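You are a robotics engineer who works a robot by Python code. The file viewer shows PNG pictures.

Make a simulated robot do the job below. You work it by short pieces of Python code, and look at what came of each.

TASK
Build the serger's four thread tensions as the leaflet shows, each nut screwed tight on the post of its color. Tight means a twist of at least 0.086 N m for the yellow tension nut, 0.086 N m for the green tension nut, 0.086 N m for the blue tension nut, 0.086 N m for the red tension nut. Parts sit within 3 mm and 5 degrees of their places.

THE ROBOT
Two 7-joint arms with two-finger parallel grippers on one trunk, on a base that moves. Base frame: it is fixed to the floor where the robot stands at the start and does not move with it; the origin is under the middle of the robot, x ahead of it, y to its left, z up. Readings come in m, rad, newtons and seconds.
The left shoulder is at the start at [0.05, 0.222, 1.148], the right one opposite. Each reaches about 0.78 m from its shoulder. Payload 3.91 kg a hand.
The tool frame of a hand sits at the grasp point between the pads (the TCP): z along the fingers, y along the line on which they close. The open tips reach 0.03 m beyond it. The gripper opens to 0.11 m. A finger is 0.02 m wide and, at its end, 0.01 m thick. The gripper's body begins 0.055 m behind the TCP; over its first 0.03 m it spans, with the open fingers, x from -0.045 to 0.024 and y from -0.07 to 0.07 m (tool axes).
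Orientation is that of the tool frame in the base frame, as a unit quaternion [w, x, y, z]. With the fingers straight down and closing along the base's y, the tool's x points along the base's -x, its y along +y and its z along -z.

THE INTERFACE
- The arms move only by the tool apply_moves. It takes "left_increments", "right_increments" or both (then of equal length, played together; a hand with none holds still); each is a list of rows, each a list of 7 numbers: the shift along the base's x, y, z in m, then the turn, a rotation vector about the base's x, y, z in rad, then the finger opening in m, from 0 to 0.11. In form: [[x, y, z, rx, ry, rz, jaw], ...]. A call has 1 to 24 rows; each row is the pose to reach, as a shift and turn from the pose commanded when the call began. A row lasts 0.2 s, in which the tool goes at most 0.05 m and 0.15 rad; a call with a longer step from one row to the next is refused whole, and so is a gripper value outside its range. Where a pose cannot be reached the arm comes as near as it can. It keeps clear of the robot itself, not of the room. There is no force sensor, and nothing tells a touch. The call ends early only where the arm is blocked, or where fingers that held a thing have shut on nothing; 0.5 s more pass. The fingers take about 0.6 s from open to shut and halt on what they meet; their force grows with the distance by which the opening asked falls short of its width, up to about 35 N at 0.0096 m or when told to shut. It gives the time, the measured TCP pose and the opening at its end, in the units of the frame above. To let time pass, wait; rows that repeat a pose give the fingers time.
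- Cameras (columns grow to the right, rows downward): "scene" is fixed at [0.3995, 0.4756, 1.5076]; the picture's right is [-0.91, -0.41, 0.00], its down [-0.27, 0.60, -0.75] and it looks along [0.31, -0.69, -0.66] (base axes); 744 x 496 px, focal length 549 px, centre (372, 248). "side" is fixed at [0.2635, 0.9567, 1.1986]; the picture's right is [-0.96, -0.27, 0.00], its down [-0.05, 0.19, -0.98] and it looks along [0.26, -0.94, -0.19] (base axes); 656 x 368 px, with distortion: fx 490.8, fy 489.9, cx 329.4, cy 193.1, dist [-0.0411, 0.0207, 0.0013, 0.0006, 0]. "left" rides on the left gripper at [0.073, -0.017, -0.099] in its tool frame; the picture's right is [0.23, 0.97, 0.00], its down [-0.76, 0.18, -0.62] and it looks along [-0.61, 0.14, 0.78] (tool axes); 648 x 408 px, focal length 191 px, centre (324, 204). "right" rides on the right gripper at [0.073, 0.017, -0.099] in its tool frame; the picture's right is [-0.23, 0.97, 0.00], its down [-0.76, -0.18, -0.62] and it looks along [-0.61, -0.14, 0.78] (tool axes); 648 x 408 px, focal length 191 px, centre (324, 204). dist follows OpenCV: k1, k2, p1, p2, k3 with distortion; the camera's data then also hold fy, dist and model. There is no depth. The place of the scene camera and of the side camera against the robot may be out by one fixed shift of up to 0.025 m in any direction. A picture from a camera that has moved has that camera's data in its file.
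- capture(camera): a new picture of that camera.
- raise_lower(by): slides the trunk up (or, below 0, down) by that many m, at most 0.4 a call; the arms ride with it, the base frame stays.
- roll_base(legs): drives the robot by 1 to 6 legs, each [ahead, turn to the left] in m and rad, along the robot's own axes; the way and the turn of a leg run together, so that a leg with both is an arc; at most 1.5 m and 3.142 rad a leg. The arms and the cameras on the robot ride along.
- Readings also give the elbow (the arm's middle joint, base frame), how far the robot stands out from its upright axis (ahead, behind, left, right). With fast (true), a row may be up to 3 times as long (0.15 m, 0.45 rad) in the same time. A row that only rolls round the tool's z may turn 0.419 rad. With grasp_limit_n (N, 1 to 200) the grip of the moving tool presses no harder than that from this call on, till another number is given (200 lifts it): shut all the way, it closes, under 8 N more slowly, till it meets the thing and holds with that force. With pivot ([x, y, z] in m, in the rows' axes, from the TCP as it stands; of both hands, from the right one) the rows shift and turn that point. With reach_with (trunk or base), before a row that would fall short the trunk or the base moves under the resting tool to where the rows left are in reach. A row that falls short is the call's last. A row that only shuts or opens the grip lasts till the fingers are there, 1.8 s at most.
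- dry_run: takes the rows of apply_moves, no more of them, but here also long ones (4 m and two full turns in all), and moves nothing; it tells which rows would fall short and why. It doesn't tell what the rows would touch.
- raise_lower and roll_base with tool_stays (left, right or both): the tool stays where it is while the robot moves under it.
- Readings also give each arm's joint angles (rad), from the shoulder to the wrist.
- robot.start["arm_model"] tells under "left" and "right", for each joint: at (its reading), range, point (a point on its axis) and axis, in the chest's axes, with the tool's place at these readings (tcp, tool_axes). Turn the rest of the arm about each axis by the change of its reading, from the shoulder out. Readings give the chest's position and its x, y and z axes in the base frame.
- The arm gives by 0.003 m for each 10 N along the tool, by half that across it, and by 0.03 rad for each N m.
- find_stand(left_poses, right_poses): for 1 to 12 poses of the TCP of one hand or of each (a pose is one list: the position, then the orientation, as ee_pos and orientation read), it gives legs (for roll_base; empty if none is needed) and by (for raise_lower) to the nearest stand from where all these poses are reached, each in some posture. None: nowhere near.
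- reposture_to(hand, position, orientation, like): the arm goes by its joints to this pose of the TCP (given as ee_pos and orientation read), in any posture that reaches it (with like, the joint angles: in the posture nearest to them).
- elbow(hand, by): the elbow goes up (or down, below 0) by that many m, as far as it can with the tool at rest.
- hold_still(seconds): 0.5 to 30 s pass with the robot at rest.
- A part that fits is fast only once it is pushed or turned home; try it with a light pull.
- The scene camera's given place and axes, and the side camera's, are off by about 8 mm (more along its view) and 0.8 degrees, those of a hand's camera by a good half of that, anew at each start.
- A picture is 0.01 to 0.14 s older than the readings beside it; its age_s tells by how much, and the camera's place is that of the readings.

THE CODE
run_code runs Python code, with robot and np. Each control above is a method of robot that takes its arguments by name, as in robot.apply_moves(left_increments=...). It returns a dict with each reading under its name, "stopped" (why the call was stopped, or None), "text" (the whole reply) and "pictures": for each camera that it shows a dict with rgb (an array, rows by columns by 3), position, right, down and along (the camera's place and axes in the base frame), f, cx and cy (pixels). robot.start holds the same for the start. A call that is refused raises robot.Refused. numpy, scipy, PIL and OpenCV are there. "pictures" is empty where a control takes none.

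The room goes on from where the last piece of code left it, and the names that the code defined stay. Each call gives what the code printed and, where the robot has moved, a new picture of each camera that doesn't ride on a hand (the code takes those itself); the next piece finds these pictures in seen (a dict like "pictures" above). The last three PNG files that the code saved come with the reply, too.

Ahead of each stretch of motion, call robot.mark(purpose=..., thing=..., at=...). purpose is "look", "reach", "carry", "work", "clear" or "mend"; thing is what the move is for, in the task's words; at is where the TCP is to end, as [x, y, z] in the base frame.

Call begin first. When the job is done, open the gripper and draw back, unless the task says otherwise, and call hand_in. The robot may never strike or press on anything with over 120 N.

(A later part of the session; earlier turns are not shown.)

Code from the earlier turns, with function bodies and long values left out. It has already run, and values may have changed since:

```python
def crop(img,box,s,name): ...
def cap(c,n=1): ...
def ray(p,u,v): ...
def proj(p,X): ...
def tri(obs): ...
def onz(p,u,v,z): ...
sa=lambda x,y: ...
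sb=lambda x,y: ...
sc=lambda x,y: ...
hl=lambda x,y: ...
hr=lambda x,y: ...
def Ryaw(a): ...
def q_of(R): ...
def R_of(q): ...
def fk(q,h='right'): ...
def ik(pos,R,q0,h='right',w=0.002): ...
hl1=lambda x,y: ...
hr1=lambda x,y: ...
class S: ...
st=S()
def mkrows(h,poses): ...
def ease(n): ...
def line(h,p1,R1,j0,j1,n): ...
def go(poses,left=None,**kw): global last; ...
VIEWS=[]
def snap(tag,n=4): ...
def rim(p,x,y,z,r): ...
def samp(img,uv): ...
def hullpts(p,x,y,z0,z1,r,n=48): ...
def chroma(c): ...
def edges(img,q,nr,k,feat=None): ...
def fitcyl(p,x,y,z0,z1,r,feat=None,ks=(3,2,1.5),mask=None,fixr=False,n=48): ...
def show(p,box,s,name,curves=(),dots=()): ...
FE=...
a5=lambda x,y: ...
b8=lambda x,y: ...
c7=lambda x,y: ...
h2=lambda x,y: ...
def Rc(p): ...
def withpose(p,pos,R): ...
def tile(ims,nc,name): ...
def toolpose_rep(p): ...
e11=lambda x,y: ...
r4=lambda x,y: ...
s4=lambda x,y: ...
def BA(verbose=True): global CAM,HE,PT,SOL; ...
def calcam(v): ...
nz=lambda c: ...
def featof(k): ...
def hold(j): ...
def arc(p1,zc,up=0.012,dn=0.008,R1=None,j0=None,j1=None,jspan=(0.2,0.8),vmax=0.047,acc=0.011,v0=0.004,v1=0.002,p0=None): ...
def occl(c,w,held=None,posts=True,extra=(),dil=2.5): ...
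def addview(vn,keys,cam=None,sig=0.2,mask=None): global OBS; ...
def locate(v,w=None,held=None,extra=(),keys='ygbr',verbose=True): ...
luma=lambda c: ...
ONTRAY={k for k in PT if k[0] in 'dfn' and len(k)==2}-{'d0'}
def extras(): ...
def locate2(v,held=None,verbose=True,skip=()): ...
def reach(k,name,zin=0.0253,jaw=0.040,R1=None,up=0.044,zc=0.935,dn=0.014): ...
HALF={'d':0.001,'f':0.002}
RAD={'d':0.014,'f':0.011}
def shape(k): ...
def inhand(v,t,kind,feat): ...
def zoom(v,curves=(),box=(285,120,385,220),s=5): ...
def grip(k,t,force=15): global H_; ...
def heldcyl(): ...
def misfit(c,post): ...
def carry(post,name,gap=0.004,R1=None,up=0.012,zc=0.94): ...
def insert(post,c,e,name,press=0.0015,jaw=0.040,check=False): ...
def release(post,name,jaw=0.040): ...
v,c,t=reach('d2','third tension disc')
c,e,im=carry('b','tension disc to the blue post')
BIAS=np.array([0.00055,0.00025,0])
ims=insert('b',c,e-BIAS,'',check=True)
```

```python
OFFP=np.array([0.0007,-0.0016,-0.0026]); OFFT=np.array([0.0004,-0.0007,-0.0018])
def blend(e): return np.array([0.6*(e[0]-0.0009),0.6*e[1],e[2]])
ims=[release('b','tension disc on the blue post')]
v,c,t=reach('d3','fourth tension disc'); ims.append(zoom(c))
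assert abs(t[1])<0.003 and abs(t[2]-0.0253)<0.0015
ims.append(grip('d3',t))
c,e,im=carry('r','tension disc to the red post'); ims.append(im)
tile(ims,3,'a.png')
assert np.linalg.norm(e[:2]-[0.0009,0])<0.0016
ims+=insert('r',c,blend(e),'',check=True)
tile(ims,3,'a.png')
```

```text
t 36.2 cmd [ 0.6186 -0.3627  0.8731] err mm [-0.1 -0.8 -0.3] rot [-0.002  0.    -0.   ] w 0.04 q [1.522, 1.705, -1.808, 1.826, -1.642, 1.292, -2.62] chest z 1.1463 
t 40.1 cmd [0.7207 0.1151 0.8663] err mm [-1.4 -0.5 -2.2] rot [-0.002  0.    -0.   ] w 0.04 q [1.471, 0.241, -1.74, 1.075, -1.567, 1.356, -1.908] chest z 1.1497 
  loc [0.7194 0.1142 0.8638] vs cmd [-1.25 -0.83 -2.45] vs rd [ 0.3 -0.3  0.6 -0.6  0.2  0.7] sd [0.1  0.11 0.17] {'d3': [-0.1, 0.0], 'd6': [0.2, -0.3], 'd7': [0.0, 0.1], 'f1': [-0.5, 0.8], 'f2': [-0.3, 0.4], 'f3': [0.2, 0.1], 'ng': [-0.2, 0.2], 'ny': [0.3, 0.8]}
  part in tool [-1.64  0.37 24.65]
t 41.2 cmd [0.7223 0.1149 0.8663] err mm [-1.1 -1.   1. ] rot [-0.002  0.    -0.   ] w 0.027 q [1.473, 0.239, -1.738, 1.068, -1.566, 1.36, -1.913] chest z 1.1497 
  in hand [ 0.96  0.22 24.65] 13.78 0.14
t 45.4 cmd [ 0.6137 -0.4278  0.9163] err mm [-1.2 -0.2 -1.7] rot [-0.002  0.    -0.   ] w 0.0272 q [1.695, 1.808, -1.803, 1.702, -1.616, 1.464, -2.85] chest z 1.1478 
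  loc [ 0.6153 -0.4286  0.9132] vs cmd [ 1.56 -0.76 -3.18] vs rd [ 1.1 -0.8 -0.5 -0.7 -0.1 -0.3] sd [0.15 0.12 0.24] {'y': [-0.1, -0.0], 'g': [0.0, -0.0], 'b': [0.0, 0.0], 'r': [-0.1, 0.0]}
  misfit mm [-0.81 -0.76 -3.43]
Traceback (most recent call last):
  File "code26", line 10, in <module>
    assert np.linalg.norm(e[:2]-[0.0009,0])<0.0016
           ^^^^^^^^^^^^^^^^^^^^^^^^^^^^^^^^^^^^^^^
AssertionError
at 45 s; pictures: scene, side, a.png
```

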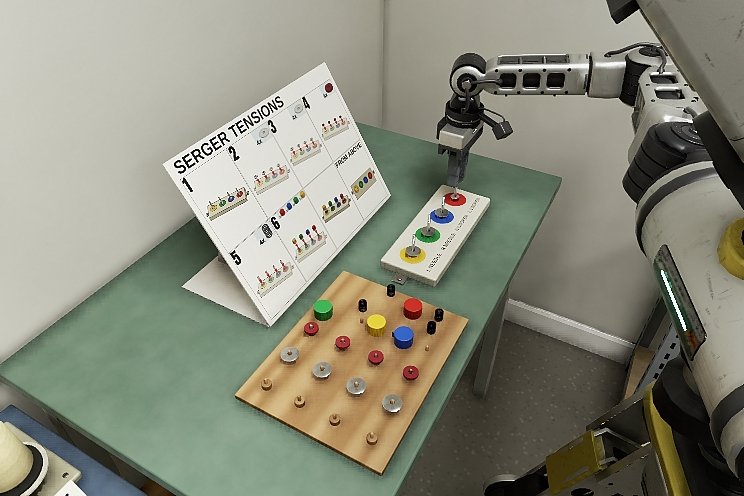

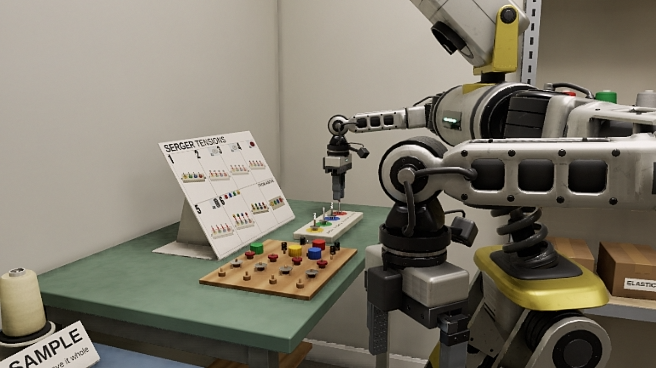

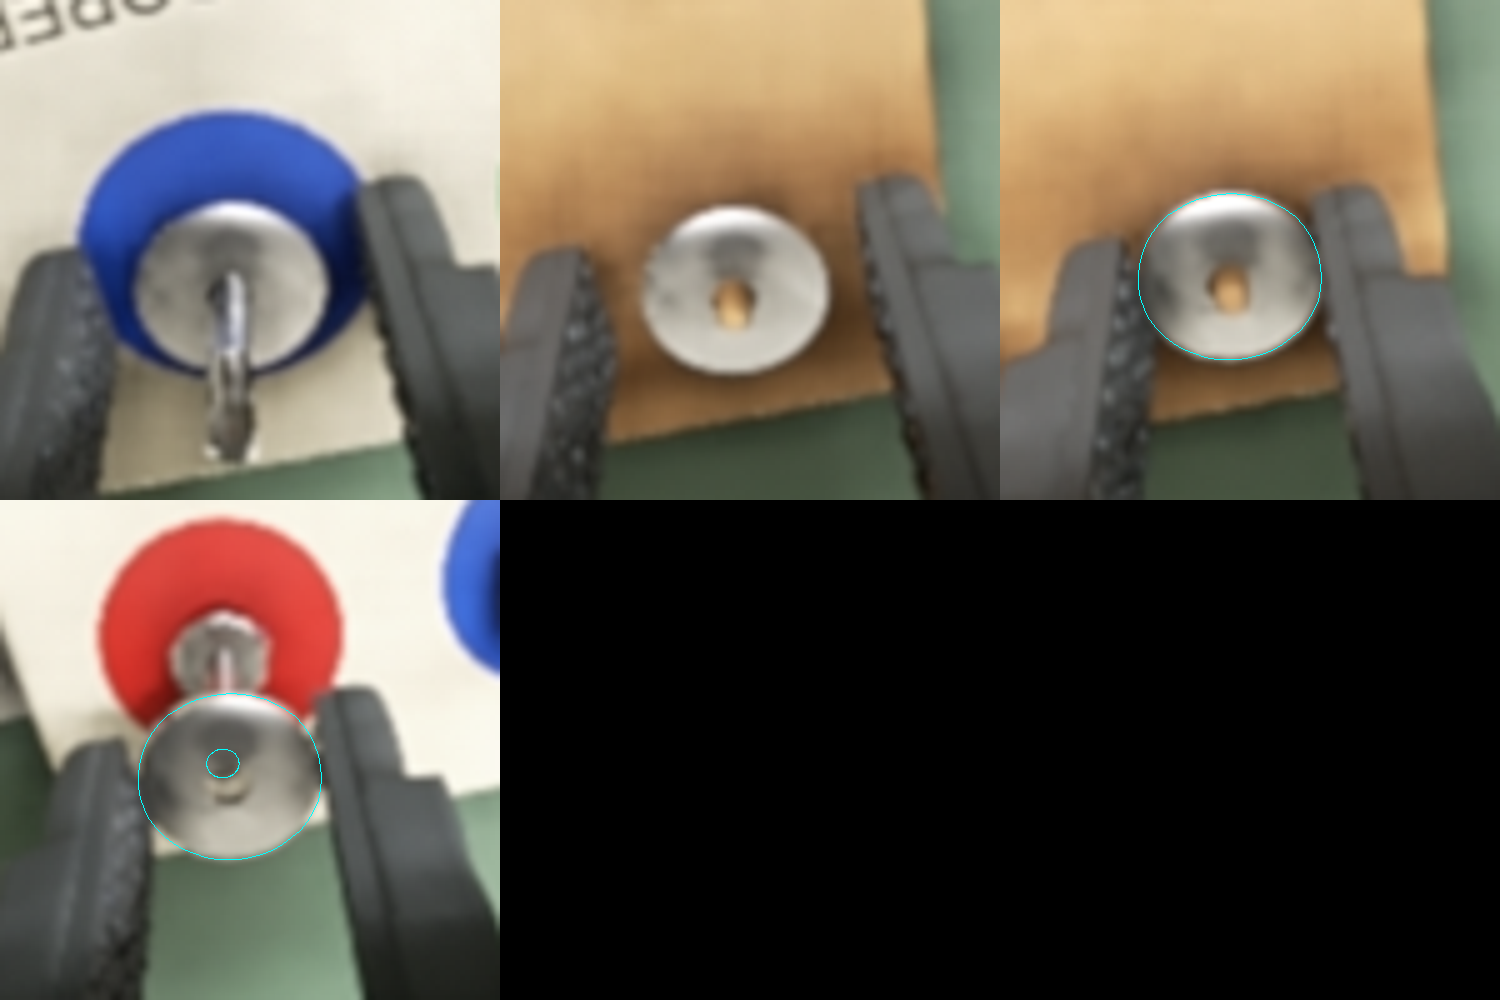

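```python
def measure_grip(k,v,t):
    ONTRAY.discard(k)
    c=locate2(v,held=(t[2]-0.002,t[2]+0.002,RAD[k[0]]+0.002)); t=c['Rt'].inv().apply(PT[k]-c['tt'])
    f=inhand(v,t,k[0],(lambda c:c[...,2]) if k[0]=='d' else FE['r']); print('  tray place in tool',np.round(t*1000,2),'in hand',np.round(f['X']*1000,2),round(f['r']*1000,2),round(f['rms'],2))
    return f
for k in ['d0','d1','d2','d3']:
    vv=[x for x in VIEWS if x['tag']=='grip '+k][0]; f=measure_grip(k,vv,np.array([0,0,0.025]))
H_['t']=f['X'];H_['q']=f['q']; e=misfit(c,'r'); print(e*1000)
def grip(k,t,force=15):
    global H_
    sh=st.R['right'].apply([0.7*t[0] if abs(t[0])>0.0025 else 0,0.7*t[1] if abs(t[1])>0.0012 else 0,0])
    rows=[(st.p['right']+sh,st.R['right'],0.0)]
    if np.any(sh): rows=[(st.p['right']+sh,st.R['right'],st.j-0.004)]+rows
    r=go(rows,grasp_limit_n=force); v=snap('grip '+k,6)
    f=measure_grip(k,v,t)
    H_=dict(k=k,t=f['X'],q=f['q'],half=HALF[k[0]],r=RAD[k[0]],v=v)
    assert abs(v['w']-2*RAD[k[0]])<0.002
    return zoom(v,[f['q']])
```

```text
loc [0.5476 0.1294 0.8651] vs cmd [ 0.8  -0.59 -1.12] vs rd [-0.2  0.1  0.4 -0.2  0.  -0.1] sd [0.25 0.32 0.38] {'y': [-0.1, 0.1], 'g': [0.0, 0.3], 'b': [0.3, 0.6], 'd4': [0.2, -0.1], 'f0': [-0.4, 0.3], 'f1': [0.0, 0.0], 'nb': [-0.3, 0.0], 'nr': [0.2, -0.2]}
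  tray place in tool [-0.63 -0.2  25.9 ] in hand [-0.79  0.03 25.9 ] 14.06 0.18
  loc [0.6044 0.1242 0.8647] vs cmd [-0.8  -0.96 -1.34] vs rd [ 0.2  0.7  0.9 -0.3 -0.2  0.5] sd [0.11 0.21 0.31] {'y': [0.3, -0.1], 'd4': [0.1, -0.2], 'd5': [-0.1, 0.0], 'f0': [-0.2, 0.6], 'f1': [-0.1, 0.2], 'f2': [-0.1, 0.2], 'nb': [0.3, 0.4], 'nr': [0.6, -0.3], 'ny': [-0.4, 0.9]}
  tray place in tool [-1.52  0.16 25.55] in hand [-1.73 -0.07 25.55] 14.09 0.17
  loc [0.6635 0.12   0.8648] vs cmd [ 0.89 -0.2  -1.3 ] vs rd [ 0.1 -0.3  0.7 -0.9 -0.2 -0. ] sd [0.1  0.19 0.26] {'d5': [0.2, -0.1], 'd6': [-0.4, -0.2], 'f0': [0.6, -0.6], 'f1': [-0.3, 0.7], 'f2': [-0.4, 0.2], 'f3': [0.0, -0.2], 'nb': [0.1, 0.6], 'ng': [0.4, -1.0], 'nr': [0.2, -0.1], 'ny': [-0.4, 1.0]}
  tray place in tool [ 0.28 -0.64 25.6 ] in hand [-0.21  0.01 25.6 ] 13.98 0.13
  loc [0.7212 0.1139 0.8654] vs cmd [-1.04 -0.99 -0.91] vs rd [ 0.3  0.1  0.4 -0.5 -0.3  0.8] sd [0.11 0.18 0.25] {'d6': [0.0, -0.2], 'd7': [-0.1, 0.0], 'f1': [0.6, -0.0], 'f2': [-0.4, 0.7], 'f3': [0.1, 0.3], 'ng': [-0.1, 0.6], 'ny': [0.2, 1.6]}
  tray place in tool [ 0.27  0.48 26.19] in hand [ 0.07  0.05 26.19] 13.96 0.14
[-1.6723 -0.5162 -1.8823]
at 45 s; pictures: none, as the robot has not moved
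```

```python
ims=insert('r',c,np.array([-0.0016,-0.0003,e[2]]),'',check=True)
tile(ims,2,'a.png')
```

```text
t 46.6 cmd [ 0.6121 -0.4281  0.9075] err mm [ 0.5 -1.6  0.3] rot [-0.002  0.    -0.   ] w 0.0272 q [1.681, 1.812, -1.819, 1.703, -1.618, 1.435, -2.852] chest z 1.1478 
  loc [ 0.6131 -0.4295  0.9051] vs cmd [ 0.98 -1.34 -2.35] vs rd [ 0.9 -0.9 -1.  -0.9 -0.1  0.1] sd [0.16 0.12 0.26] {'y': [-0.1, -0.0], 'g': [0.0, -0.0], 'b': [0.0, 0.0], 'r': [0.0, 0.1]}
  misfit mm [0.47 0.37 6.18]
t 47.7 cmd [ 0.6121 -0.4281  0.8751] err mm [ 0.5 -1.1 -0.6] rot [-0.002  0.    -0.   ] w 0.0272 q [1.63, 1.785, -1.888, 1.677, -1.614, 1.314, -2.85] chest z 1.1479 
  loc [ 0.6133 -0.4294  0.8734] vs cmd [ 1.18 -1.26 -1.63] vs rd [ 0.5  0.7 -0.3 -0.2 -0.  -0.3] sd [0.18 0.14 0.26] {'y': [-0.1, -0.0], 'g': [-0.0, 0.0], 'b': [0.1, -0.0]}
  misfit mm [ 0.25  0.27 37.86] bottom above seat 0.04
at 48 s; pictures: scene, side, a.png
```

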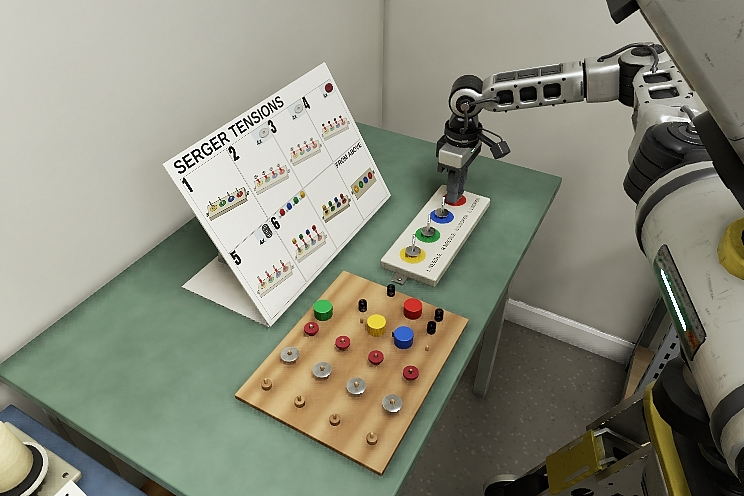

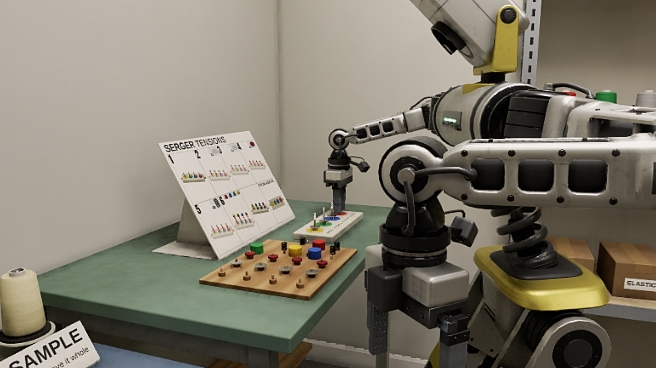

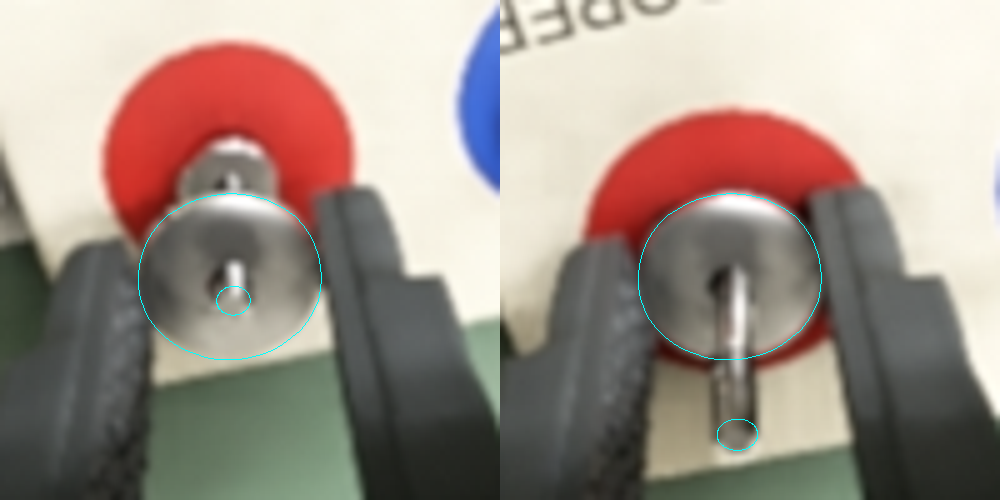

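```python
OFFP=np.array([0.0008,-0.0015,-0.0025])
def blend(e): return np.array([0.35*(e[0]-0.0005),0.45*e[1],e[2]])
def tips_clear(): return -(0.03-H_['t'][2]-H_['half']+0.0005)
def checkheld(v):
    f=fitcyl({**HE,'rgb':v['rgb']},*H_['t'][:2],H_['t'][2]-H_['half'],H_['t'][2]+H_['half'],H_['r'],None,ks=(2,1.2),n=72,fixr=True)
    d=f['X']-H_['t']; print('  slip mm',np.round(d*1000,2),round(f['rms'],2)); return np.linalg.norm(d)
ims=[release('r','tension disc on the red post')]
v,c,t=reach('d4','second tension disc for the yellow post',zin=0.0266); ims.append(zoom(c))
assert abs(t[1])<0.003 and abs(t[2]-0.0262)<0.0016
ims.append(grip('d4',t))
c,e,im=carry('y','second tension disc to the yellow post'); ims.append(im)
tile(ims,3,'a.png')
assert np.linalg.norm(e[:2]-[0.0005,0])<0.002 and checkheld(c)<0.0007
ims+=insert('y',c,blend(e),'',press=tips_clear()); checkheld(VIEWS[-1])
tile(ims,3,'a.png')
```

```text
t 48.4 cmd [ 0.6121 -0.4281  0.8751] err mm [ 0.5 -1.  -0.6] rot [-0.002  0.    -0.   ] w 0.0403 q [1.63, 1.787, -1.888, 1.677, -1.614, 1.314, -2.848] chest z 1.1478 
t 52.3 cmd [0.5427 0.0725 0.8676] err mm [-0.7 -1.2 -0.4] rot [-0.002  0.    -0.   ] w 0.0403 q [1.52, 0.482, -1.819, 1.957, -1.716, 1.34, -1.25] chest z 1.1443 
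  loc [0.5421 0.0719 0.8663] vs cmd [-0.6  -0.65 -1.3 ] vs rd [-0.1 -0.2  0.4 -0.3  0.   0.1] sd [0.23 0.13 0.36] {'y': [0.1, 0.2], 'g': [0.2, 0.3], 'b': [0.3, 0.5], 'r': [0.4, 0.7], 'd4': [0.0, -0.0], 'd5': [-0.1, -0.3], 'f0': [-0.3, 0.6], 'nb': [-0.3, 0.3], 'nr': [-0.2, 0.1]}
  part in tool [-1.    0.08 27.1 ]
t 53.5 cmd [0.5427 0.0725 0.8676] err mm [-0.8 -1.1 -0.4] rot [-0.002  0.    -0.   ] w 0.0274 q [1.52, 0.482, -1.819, 1.958, -1.717, 1.34, -1.25] chest z 1.1443 
  loc [0.5421 0.0717 0.8663] vs cmd [-0.56 -0.82 -1.29] vs rd [ 0.1 -0.3  0.4 -0.2  0.   0.1] sd [0.34 0.35 0.4 ] {'y': [0.1, 0.1], 'g': [0.1, 0.2], 'b': [0.2, 0.4], 'r': [0.5, 0.6], 'd5': [0.1, -0.5], 'f0': [-0.1, 0.3], 'nb': [-0.2, 0.1], 'nr': [-0.2, 0.0]}
  tray place in tool [-0.95  0.24 27.11] in hand [-1.13 -0.02 27.11] 14.06 0.14
t 56.6 cmd [ 0.628  -0.2304  0.9187] err mm [-0.9 -0.3  0.2] rot [-0.004  0.    -0.   ] w 0.0269 q [1.655, 1.463, -1.787, 2.023, -1.623, 1.449, -2.187] chest z 1.1444 
  loc [ 0.6286 -0.2314  0.9173] vs cmd [ 0.6  -1.02 -1.44] vs rd [ 0.5  0.6  1.1  0.9 -0.1 -0.3] sd [0.11 0.15 0.12] {'y': [-0.1, 0.1], 'g': [-0.0, 0.0], 'b': [0.0, -0.0], 'r': [0.0, -0.0], 'f2': [-0.0, -0.1], 'f3': [-0.1, 0.0], 'ng': [0.1, 0.3], 'nr': [0.4, -0.2], 'ny': [0.3, 0.1]}
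  misfit mm [ 0.25 -0.4  -5.06]
  slip mm [-0.01  0.26  0.  ] 0.47
t 58.4 cmd [ 0.6279 -0.2305  0.8801] err mm [-0.4 -2.   1.1] rot [-0.002 -0.002 -0.   ] w 0.0269 q [1.571, 1.442, -1.829, 1.998, -1.682, 1.337, -2.178] chest z 1.1445 
  loc [ 0.6283 -0.2317  0.8796] vs cmd [ 0.36 -1.15 -0.51] vs rd [ 1.3  0.5  0.6 -0.   0.1 -0.6] sd [0.12 0.2  0.14] {'g': [0.0, 0.1], 'b': [0.0, -0.0], 'r': [0.0, 0.0], 'f3': [-2.0, 0.1], 'ng': [0.3, 0.5], 'nr': [1.3, -1.1], 'ny': [0.6, -0.0]}
  misfit mm [ 0.53 -0.12 32.59] bottom above seat 3.32
  slip mm [ 0.67 -0.13  0.  ] 0.64
at 58 s; pictures: scene, side, a.png
```

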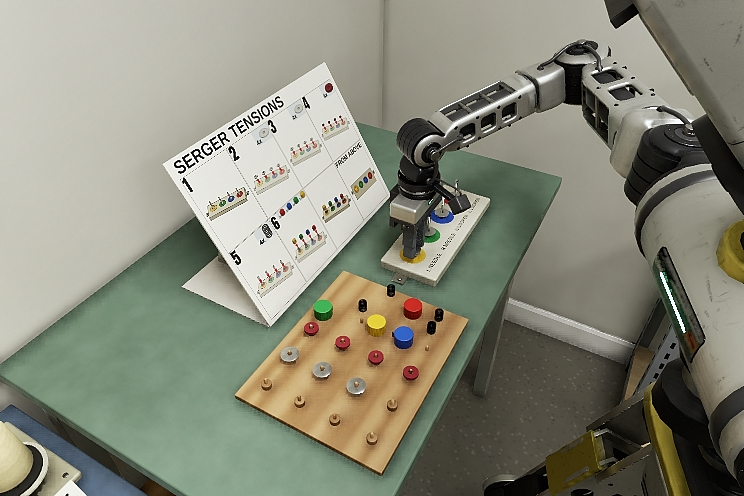

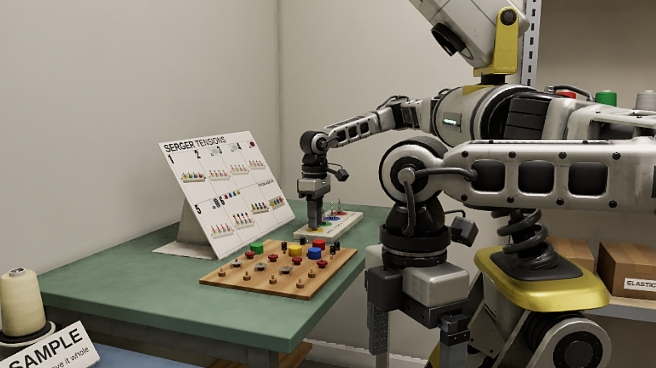

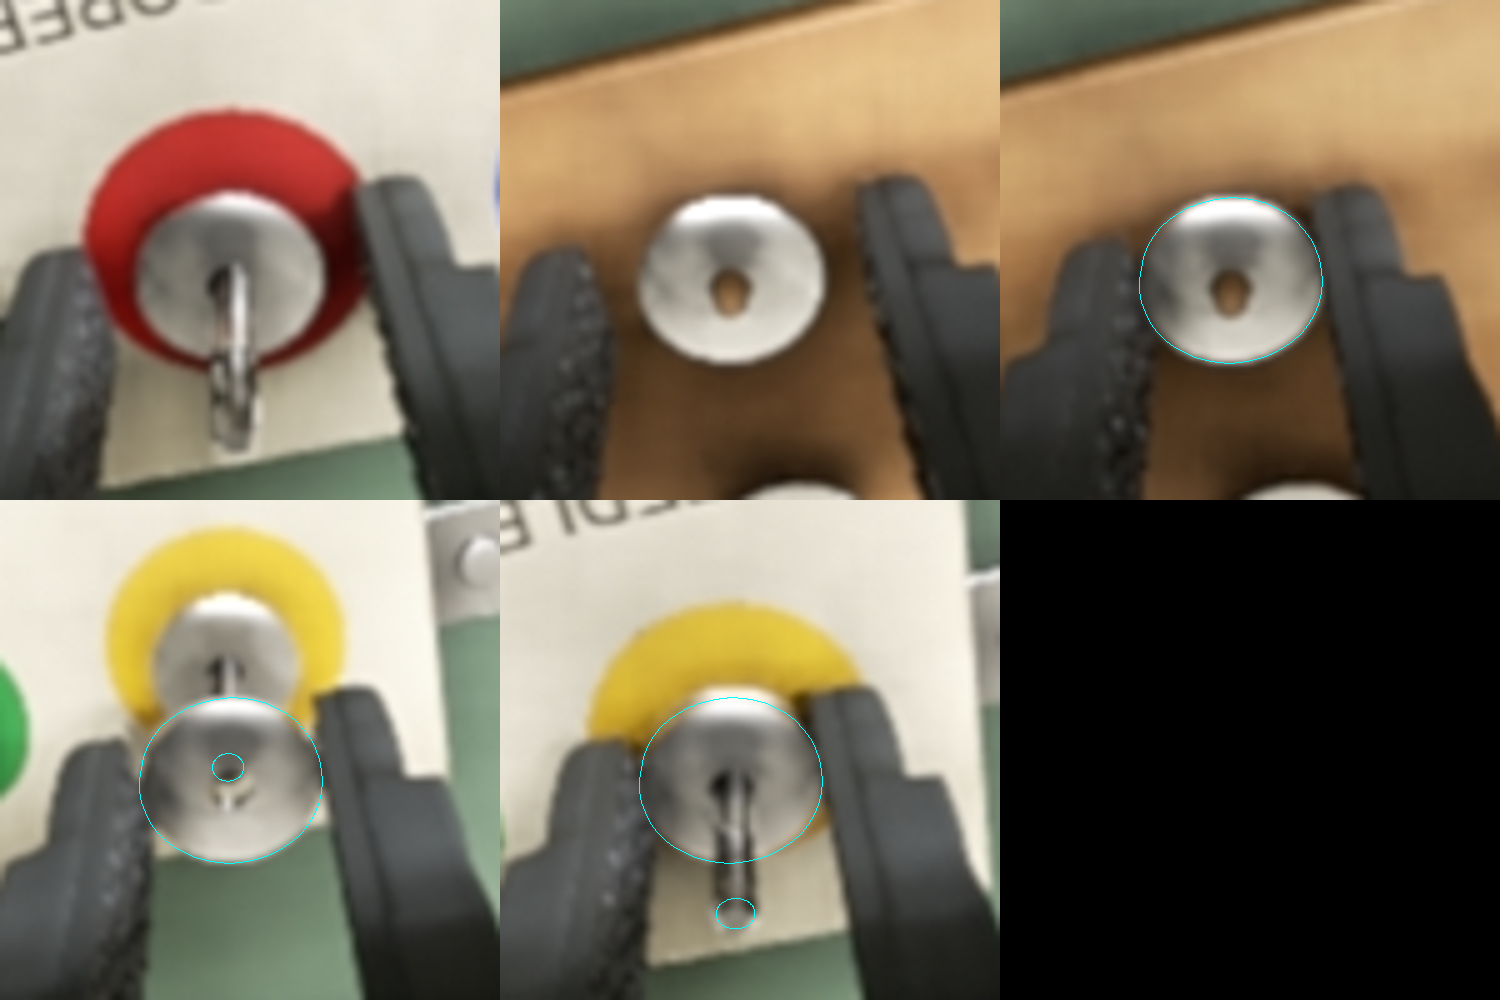

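```python
NAMES=dict(y='yellow',g='green',b='blue',r='red')
def cycle(prev,prevname,k,post,name,zin,press=None,jaw=0.040,force=15,reljaw=0.040):
    global c,e,t,v,ims
    ims=[release(prev,prevname+' on the %s post'%NAMES[prev],jaw=reljaw)]
    try:
        v,c,t=reach(k,name+' for the %s post'%NAMES[post],zin=zin,jaw=jaw,up=max(0.914-st.p['right'][2],0.02)+0.004); ims.append(zoom(c))
        assert abs(t[1])<0.003 and abs(t[2]-zin)<0.0016
        ims.append(grip(k,t,force))
        c,e,im=carry(post,name+' to the %s post'%NAMES[post]); ims.append(im)
        show(c,(90,40,648,260),2.6,'b.png')
        assert np.linalg.norm(e[:2]-[0.0005,0])<0.002 and checkheld(c)<0.0007 and e[2]<-0.0015
        ims+=insert(post,c,blend(e),'',press=tips_clear() if press is None else press)
    finally: tile(ims,3,'a.png')
cycle('y','second tension disc','d5','g','second tension disc',0.0266)
```

```text
t 59.0 cmd [ 0.6279 -0.2305  0.8801] err mm [-0.1  0.2  0.3] rot [-0.002  0.    -0.   ] w 0.0401 q [1.569, 1.442, -1.831, 1.998, -1.684, 1.333, -2.178] chest z 1.1443 
t 62.3 cmd [0.6005 0.0674 0.8676] err mm [-0.2  0.8  1.3] rot [-0.002 -0.002 -0.   ] w 0.0401 q [1.525, 0.504, -1.81, 1.775, -1.667, 1.326, -1.459] chest z 1.1475 
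  loc [0.6004 0.0677 0.8666] vs cmd [-0.12  0.32 -0.97] vs rd [-1.3  0.6  0.7 -0.7  0.4  0.2] sd [0.14 0.13 0.24] {'y': [0.2, -0.4], 'g': [0.4, -0.2], 'd5': [0.1, -0.1], 'd6': [-0.1, -0.6], 'f0': [-0.0, 0.1], 'f1': [-0.1, 0.3], 'nb': [-0.2, 0.6], 'nr': [-0.6, 0.2], 'ny': [-0.2, 0.7]}
  part in tool [-0.57 -0.89 27.43]
t 63.3 cmd [0.6005 0.0674 0.8676] err mm [-0.2  0.8  1.1] rot [-0.002 -0.002 -0.   ] w 0.0276 q [1.525, 0.503, -1.81, 1.775, -1.667, 1.326, -1.459] chest z 1.1475 
  loc [0.6006 0.0674 0.8664] vs cmd [ 0.07 -0.07 -1.22] vs rd [-1.1  0.2  0.7 -0.4  0.1 -0.2] sd [0.18 0.27 0.35] {'y': [0.2, -0.3], 'g': [0.4, -0.2], 'd6': [0.1, -0.8], 'f0': [0.1, -0.3], 'f1': [0.2, 0.1], 'nb': [-0.1, 0.4], 'nr': [-0.5, 0.1], 'ny': [-0.1, 0.5]}
  tray place in tool [-0.34 -0.52 27.18] in hand [-0.66  0.04 27.18] 14.0 0.16
t 66.7 cmd [ 0.623  -0.2962  0.9188] err mm [ 0.9 -0.6  0.2] rot [ 0.     0.004 -0.002] w 0.0263 q [1.606, 1.621, -1.735, 1.962, -1.62, 1.454, -2.407] chest z 1.1471 
  loc [ 0.6244 -0.298   0.917 ] vs cmd [ 1.45 -1.78 -1.74] vs rd [-0.1 -0.9  0.3  0.9 -0.3 -0.8] sd [0.12 0.13 0.17] {'y': [-0.1, 0.0], 'g': [0.0, 0.1], 'b': [0.0, -0.1], 'r': [-0.1, -0.1], 'ng': [0.5, 0.4]}
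  misfit mm [-0.53  0.25 -4.75]
  slip mm [0.36 0.01 0.  ] 0.55
t 68.8 cmd [ 0.6226 -0.2961  0.8804] err mm [ 0.6 -1.3  0.9] rot [-0.002  0.004 -0.002] w 0.0251 q [1.527, 1.597, -1.787, 1.937, -1.663, 1.332, -2.396] chest z 1.1471 
  loc [ 0.6237 -0.2974  0.8793] vs cmd [ 1.04 -1.29 -1.11] vs rd [ 0.2  0.1  1.1 -0.1 -0.  -0.2] sd [0.11 0.11 0.17] {'y': [0.0, 0.0], 'b': [0.1, 0.1], 'r': [-0.1, -0.0]}
  misfit mm [ 0.24 -0.32 32.95] bottom above seat 2.95
at 69 s; pictures: scene, side, b.png, a.png
```

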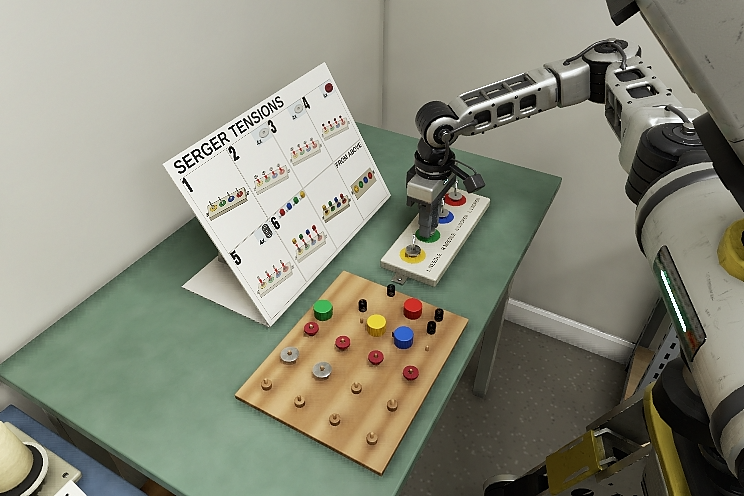

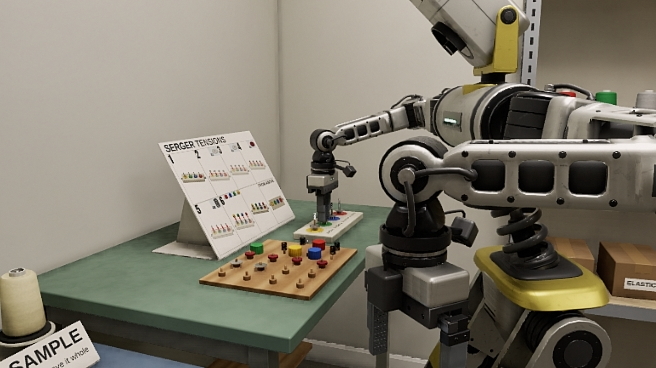

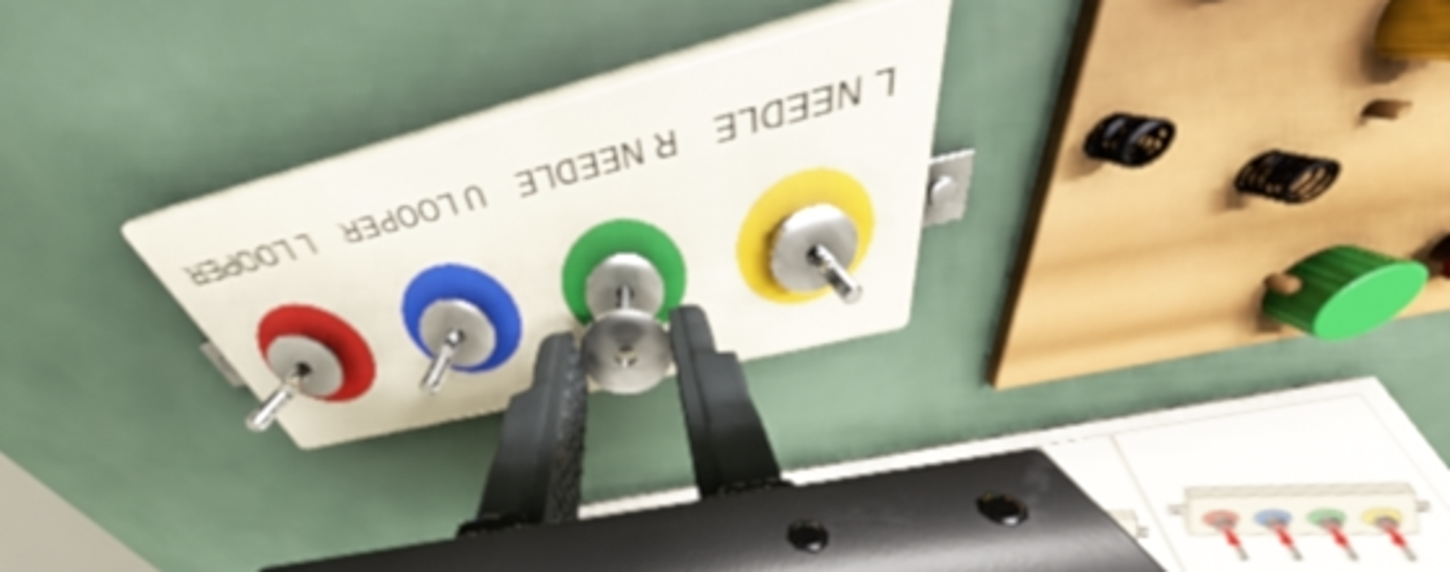

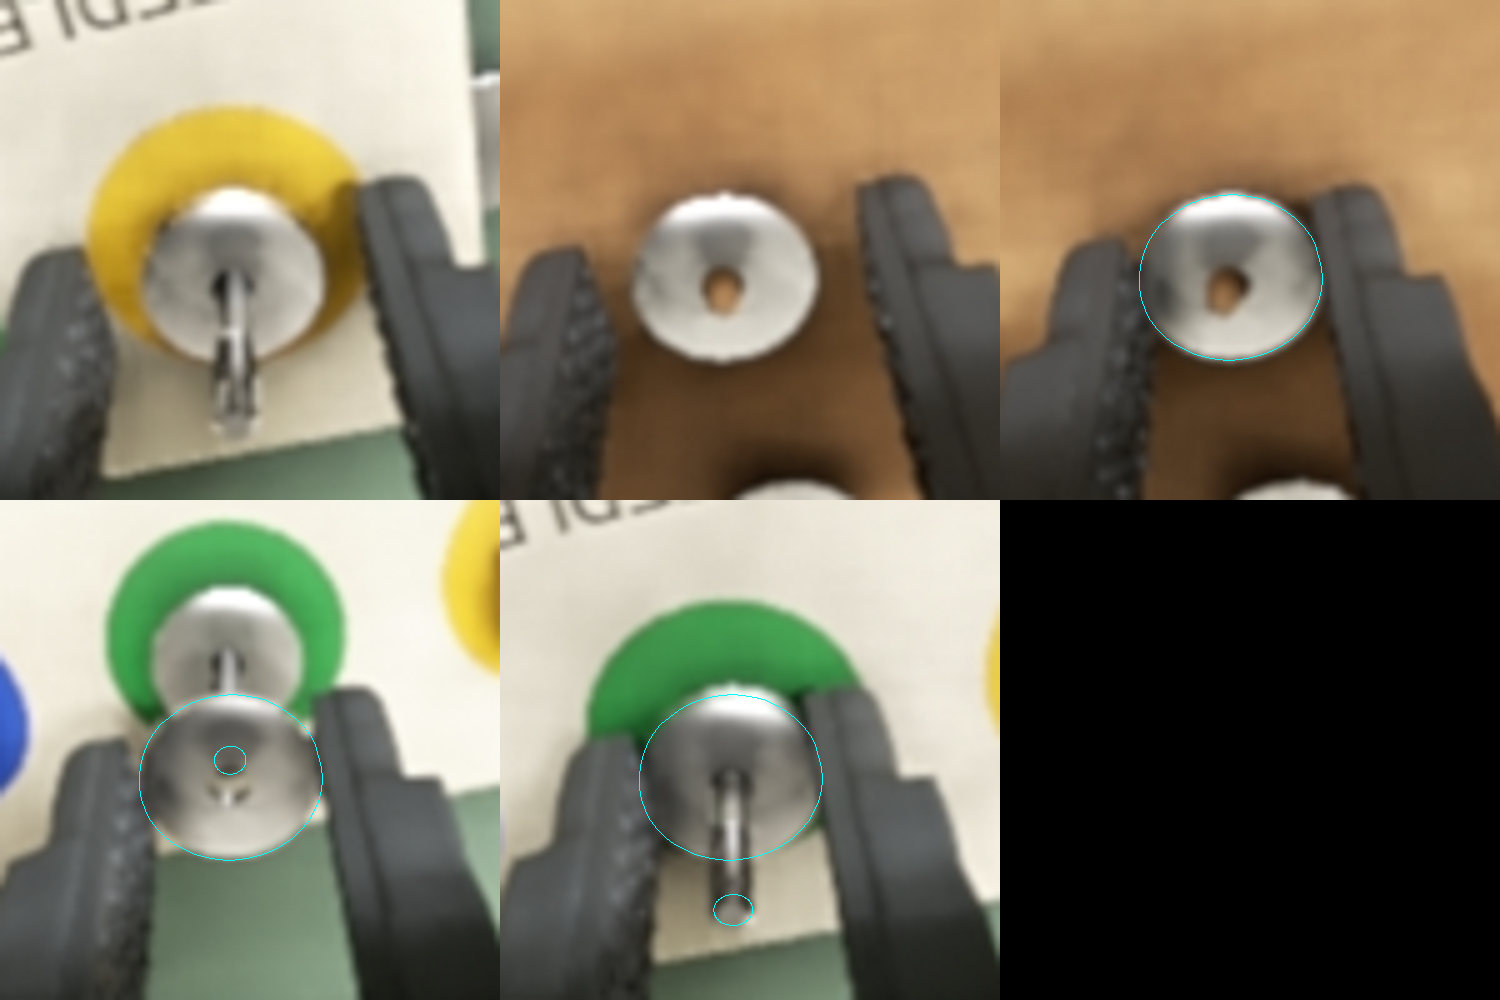

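```python
OFFT=np.array([0.0,-0.0005,-0.0013])
def tips_clear(): return -(0.03-H_['t'][2]-H_['half']-0.0003)
cycle('g','second tension disc','d6','b','second tension disc',0.0257,force=13)
```

```text
t 69.5 cmd [ 0.6226 -0.2961  0.8804] err mm [ 0.1  0.1 -0.4] rot [-0.002  0.004 -0.002] w 0.0404 q [1.525, 1.595, -1.789, 1.937, -1.665, 1.328, -2.396] chest z 1.1471 
t 72.8 cmd [0.6584 0.0621 0.8662] err mm [-0.3  0.2  0. ] rot [-0.002  0.004 -0.002] w 0.0404 q [1.52, 0.492, -1.803, 1.557, -1.609, 1.316, -1.676] chest z 1.1479 
  loc [0.6584 0.0616 0.8643] vs cmd [ 0.01 -0.52 -1.88] vs rd [-0.2  0.8  0.4 -0.4  0.7  0.5] sd [0.12 0.12 0.2 ] {'y': [0.7, -0.8], 'd6': [0.1, -0.1], 'd7': [-0.0, -0.5], 'f1': [0.3, 0.3], 'f2': [0.0, 0.1], 'nb': [-0.1, 0.5], 'nr': [-0.9, 0.0], 'ny': [-0.4, 0.7]}
  part in tool [-0.1   0.1  25.12]
t 74.5 cmd [0.6584 0.0621 0.8662] err mm [-0.8  0.1 -0.1] rot [0.    0.002 0.002] w 0.0272 q [1.52, 0.492, -1.803, 1.559, -1.609, 1.316, -1.674] chest z 1.1479 
  loc [0.6581 0.0613 0.8643] vs cmd [-0.32 -0.83 -1.88] vs rd [-0.1  0.6  0.5  0.1  0.3 -0.3] sd [0.15 0.32 0.36] {'y': [0.8, -0.8], 'f1': [0.4, -0.1], 'f2': [0.3, -0.1], 'nb': [-0.1, 0.2], 'nr': [-1.0, -0.1], 'ny': [-0.2, 0.5]}
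  tray place in tool [-0.4   0.42 25.12] in hand [-0.87  0.04 25.12] 14.0 0.15
t 78.2 cmd [ 0.6173 -0.3619  0.9167] err mm [ 0.1 -1.2 -0.5] rot [-0.004  0.004  0.002] w 0.0272 q [1.665, 1.745, -1.784, 1.864, -1.623, 1.464, -2.627] chest z 1.1455 
  loc [ 0.6176 -0.3634  0.9146] vs cmd [ 0.3  -1.51 -2.08] vs rd [ 1.3 -1.3 -0.9 -0.5 -0.2 -0.2] sd [0.13 0.13 0.19] {'y': [-0.1, 0.0], 'g': [0.0, 0.0], 'b': [0.0, 0.0], 'r': [0.0, -0.0]}
  misfit mm [ 0.58  0.08 -4.41]
  slip mm [0.14 0.14 0.  ] 0.41
t 80.8 cmd [ 0.6173 -0.3618  0.88  ] err mm [ 0.2 -1.9  0.8] rot [-0.004  0.004  0.002] w 0.0272 q [1.599, 1.719, -1.848, 1.836, -1.644, 1.333, -2.623] chest z 1.1455 
  loc [ 0.6181 -0.3637  0.8784] vs cmd [ 0.79 -1.91 -1.54] vs rd [ 0.4 -0.8  0.  -0.2 -0.  -0.1] sd [0.14 0.12 0.19] {'y': [-0.0, 0.0], 'g': [0.0, -0.0], 'r': [-0.1, 0.1]}
  misfit mm [ 0.04  0.47 31.77] bottom above seat 4.13
at 81 s; pictures: scene, side, b.png, a.png
```

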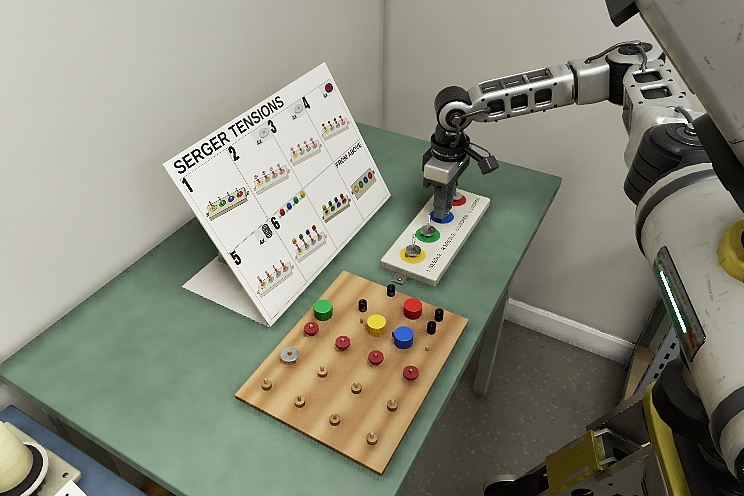

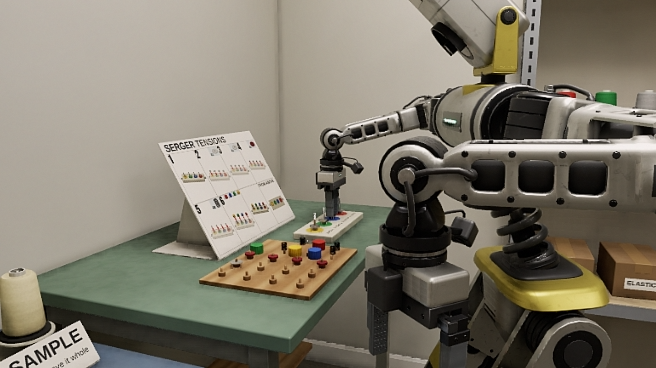

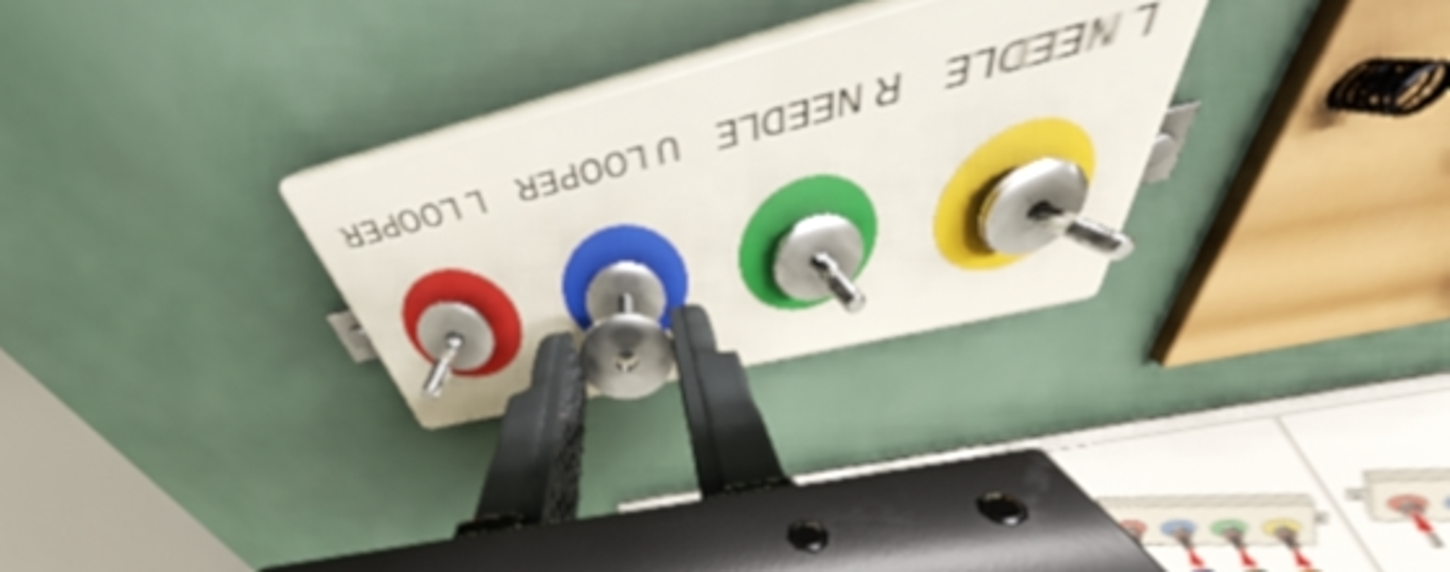

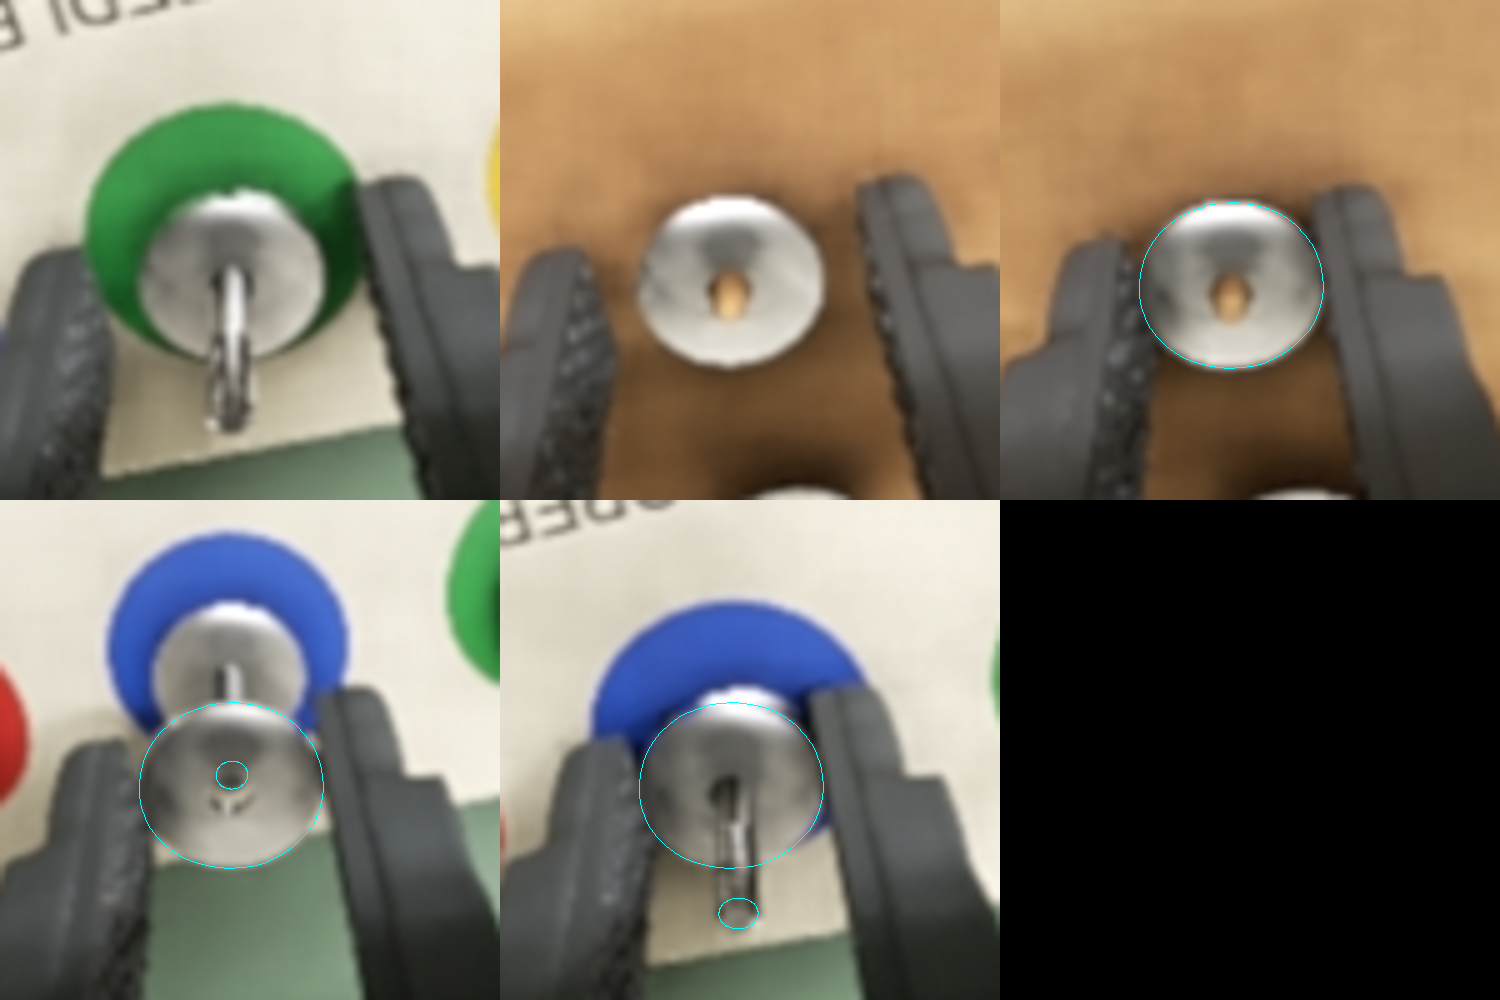

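```python
cycle('b','second tension disc','d7','r','second tension disc',0.0261,force=13)
```

```text
t 81.3 cmd [ 0.6173 -0.3618  0.88  ] err mm [ 0.6 -1.4 -1.5] rot [-0.004  0.004  0.002] w 0.0403 q [1.597, 1.719, -1.85, 1.836, -1.644, 1.33, -2.623] chest z 1.1454 
t 85.0 cmd [0.7162 0.0571 0.8666] err mm [ 0.1  0.4 -1.5] rot [-0.004  0.004  0.004] w 0.0403 q [1.503, 0.436, -1.778, 1.292, -1.564, 1.33, -1.892] chest z 1.1477 
  loc [0.7165 0.0563 0.8643] vs cmd [ 0.37 -0.79 -2.25] vs rd [ 0.9 -0.6  1.3 -0.6  0.4  1.3] sd [0.13 0.13 0.23] {'d7': [0.1, -0.1], 'f2': [-0.1, 0.2], 'f3': [0.0, 0.3], 'ng': [0.0, 0.2], 'ny': [-0.4, 1.0]}
  part in tool [ 0.32  0.35 25.15]
t 86.7 cmd [0.7162 0.0571 0.8666] err mm [ 1.  -1.3  0.2] rot [-0.004  0.004  0.004] w 0.0274 q [1.504, 0.438, -1.778, 1.292, -1.564, 1.332, -1.892] chest z 1.1477 
  loc [0.7168 0.056  0.865 ] vs cmd [ 0.66 -1.11 -1.57] vs rd [ 1.  -0.6  1.4 -0.4  0.3  0.6] sd [0.16 0.32 0.41] {'f2': [0.0, -0.1], 'f3': [0.3, 0.1], 'ng': [0.1, 0.0], 'ny': [-0.4, 0.8]}
  tray place in tool [ 0.64  0.65 25.83] in hand [-0.21 -0.03 25.83] 14.01 0.14
t 90.7 cmd [ 0.6125 -0.4276  0.9174] err mm [-0.6 -2.8 -0.5] rot [-0.006  0.002 -0.   ] w 0.0274 q [1.719, 1.815, -1.819, 1.707, -1.625, 1.475, -2.848] chest z 1.1479 
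  loc [ 0.6136 -0.4289  0.914 ] vs cmd [ 1.18 -1.29 -3.47] vs rd [ 0.7 -0.9 -0.4 -0.6 -0.1 -0.7] sd [0.16 0.13 0.25] {'y': [-0.1, 0.1], 'g': [0.1, -0.0], 'b': [0.0, -0.0], 'r': [-0.1, 0.0]}
  misfit mm [-0.31 -0.09 -3.03]
  slip mm [0.09 0.16 0.  ] 0.47
t 93.0 cmd [ 0.6122 -0.4276  0.8814] err mm [-0.6 -1.2 -0.1] rot [-0.    -0.008  0.002] w 0.0274 q [1.667, 1.799, -1.894, 1.688, -1.621, 1.339, -2.85] chest z 1.1479 
  loc [ 0.6132 -0.4292  0.88  ] vs cmd [ 1.07 -1.59 -1.36] vs rd [-0.2 -0.2 -0.7 -0.4  0.1  0.2] sd [0.18 0.14 0.27] {'y': [-0.0, -0.1], 'g': [-0.0, -0.0], 'b': [0.0, 0.0]}
  misfit mm [-0.15  0.14 30.93] bottom above seat 4.97
at 93 s; pictures: scene, side, b.png, a.png
```

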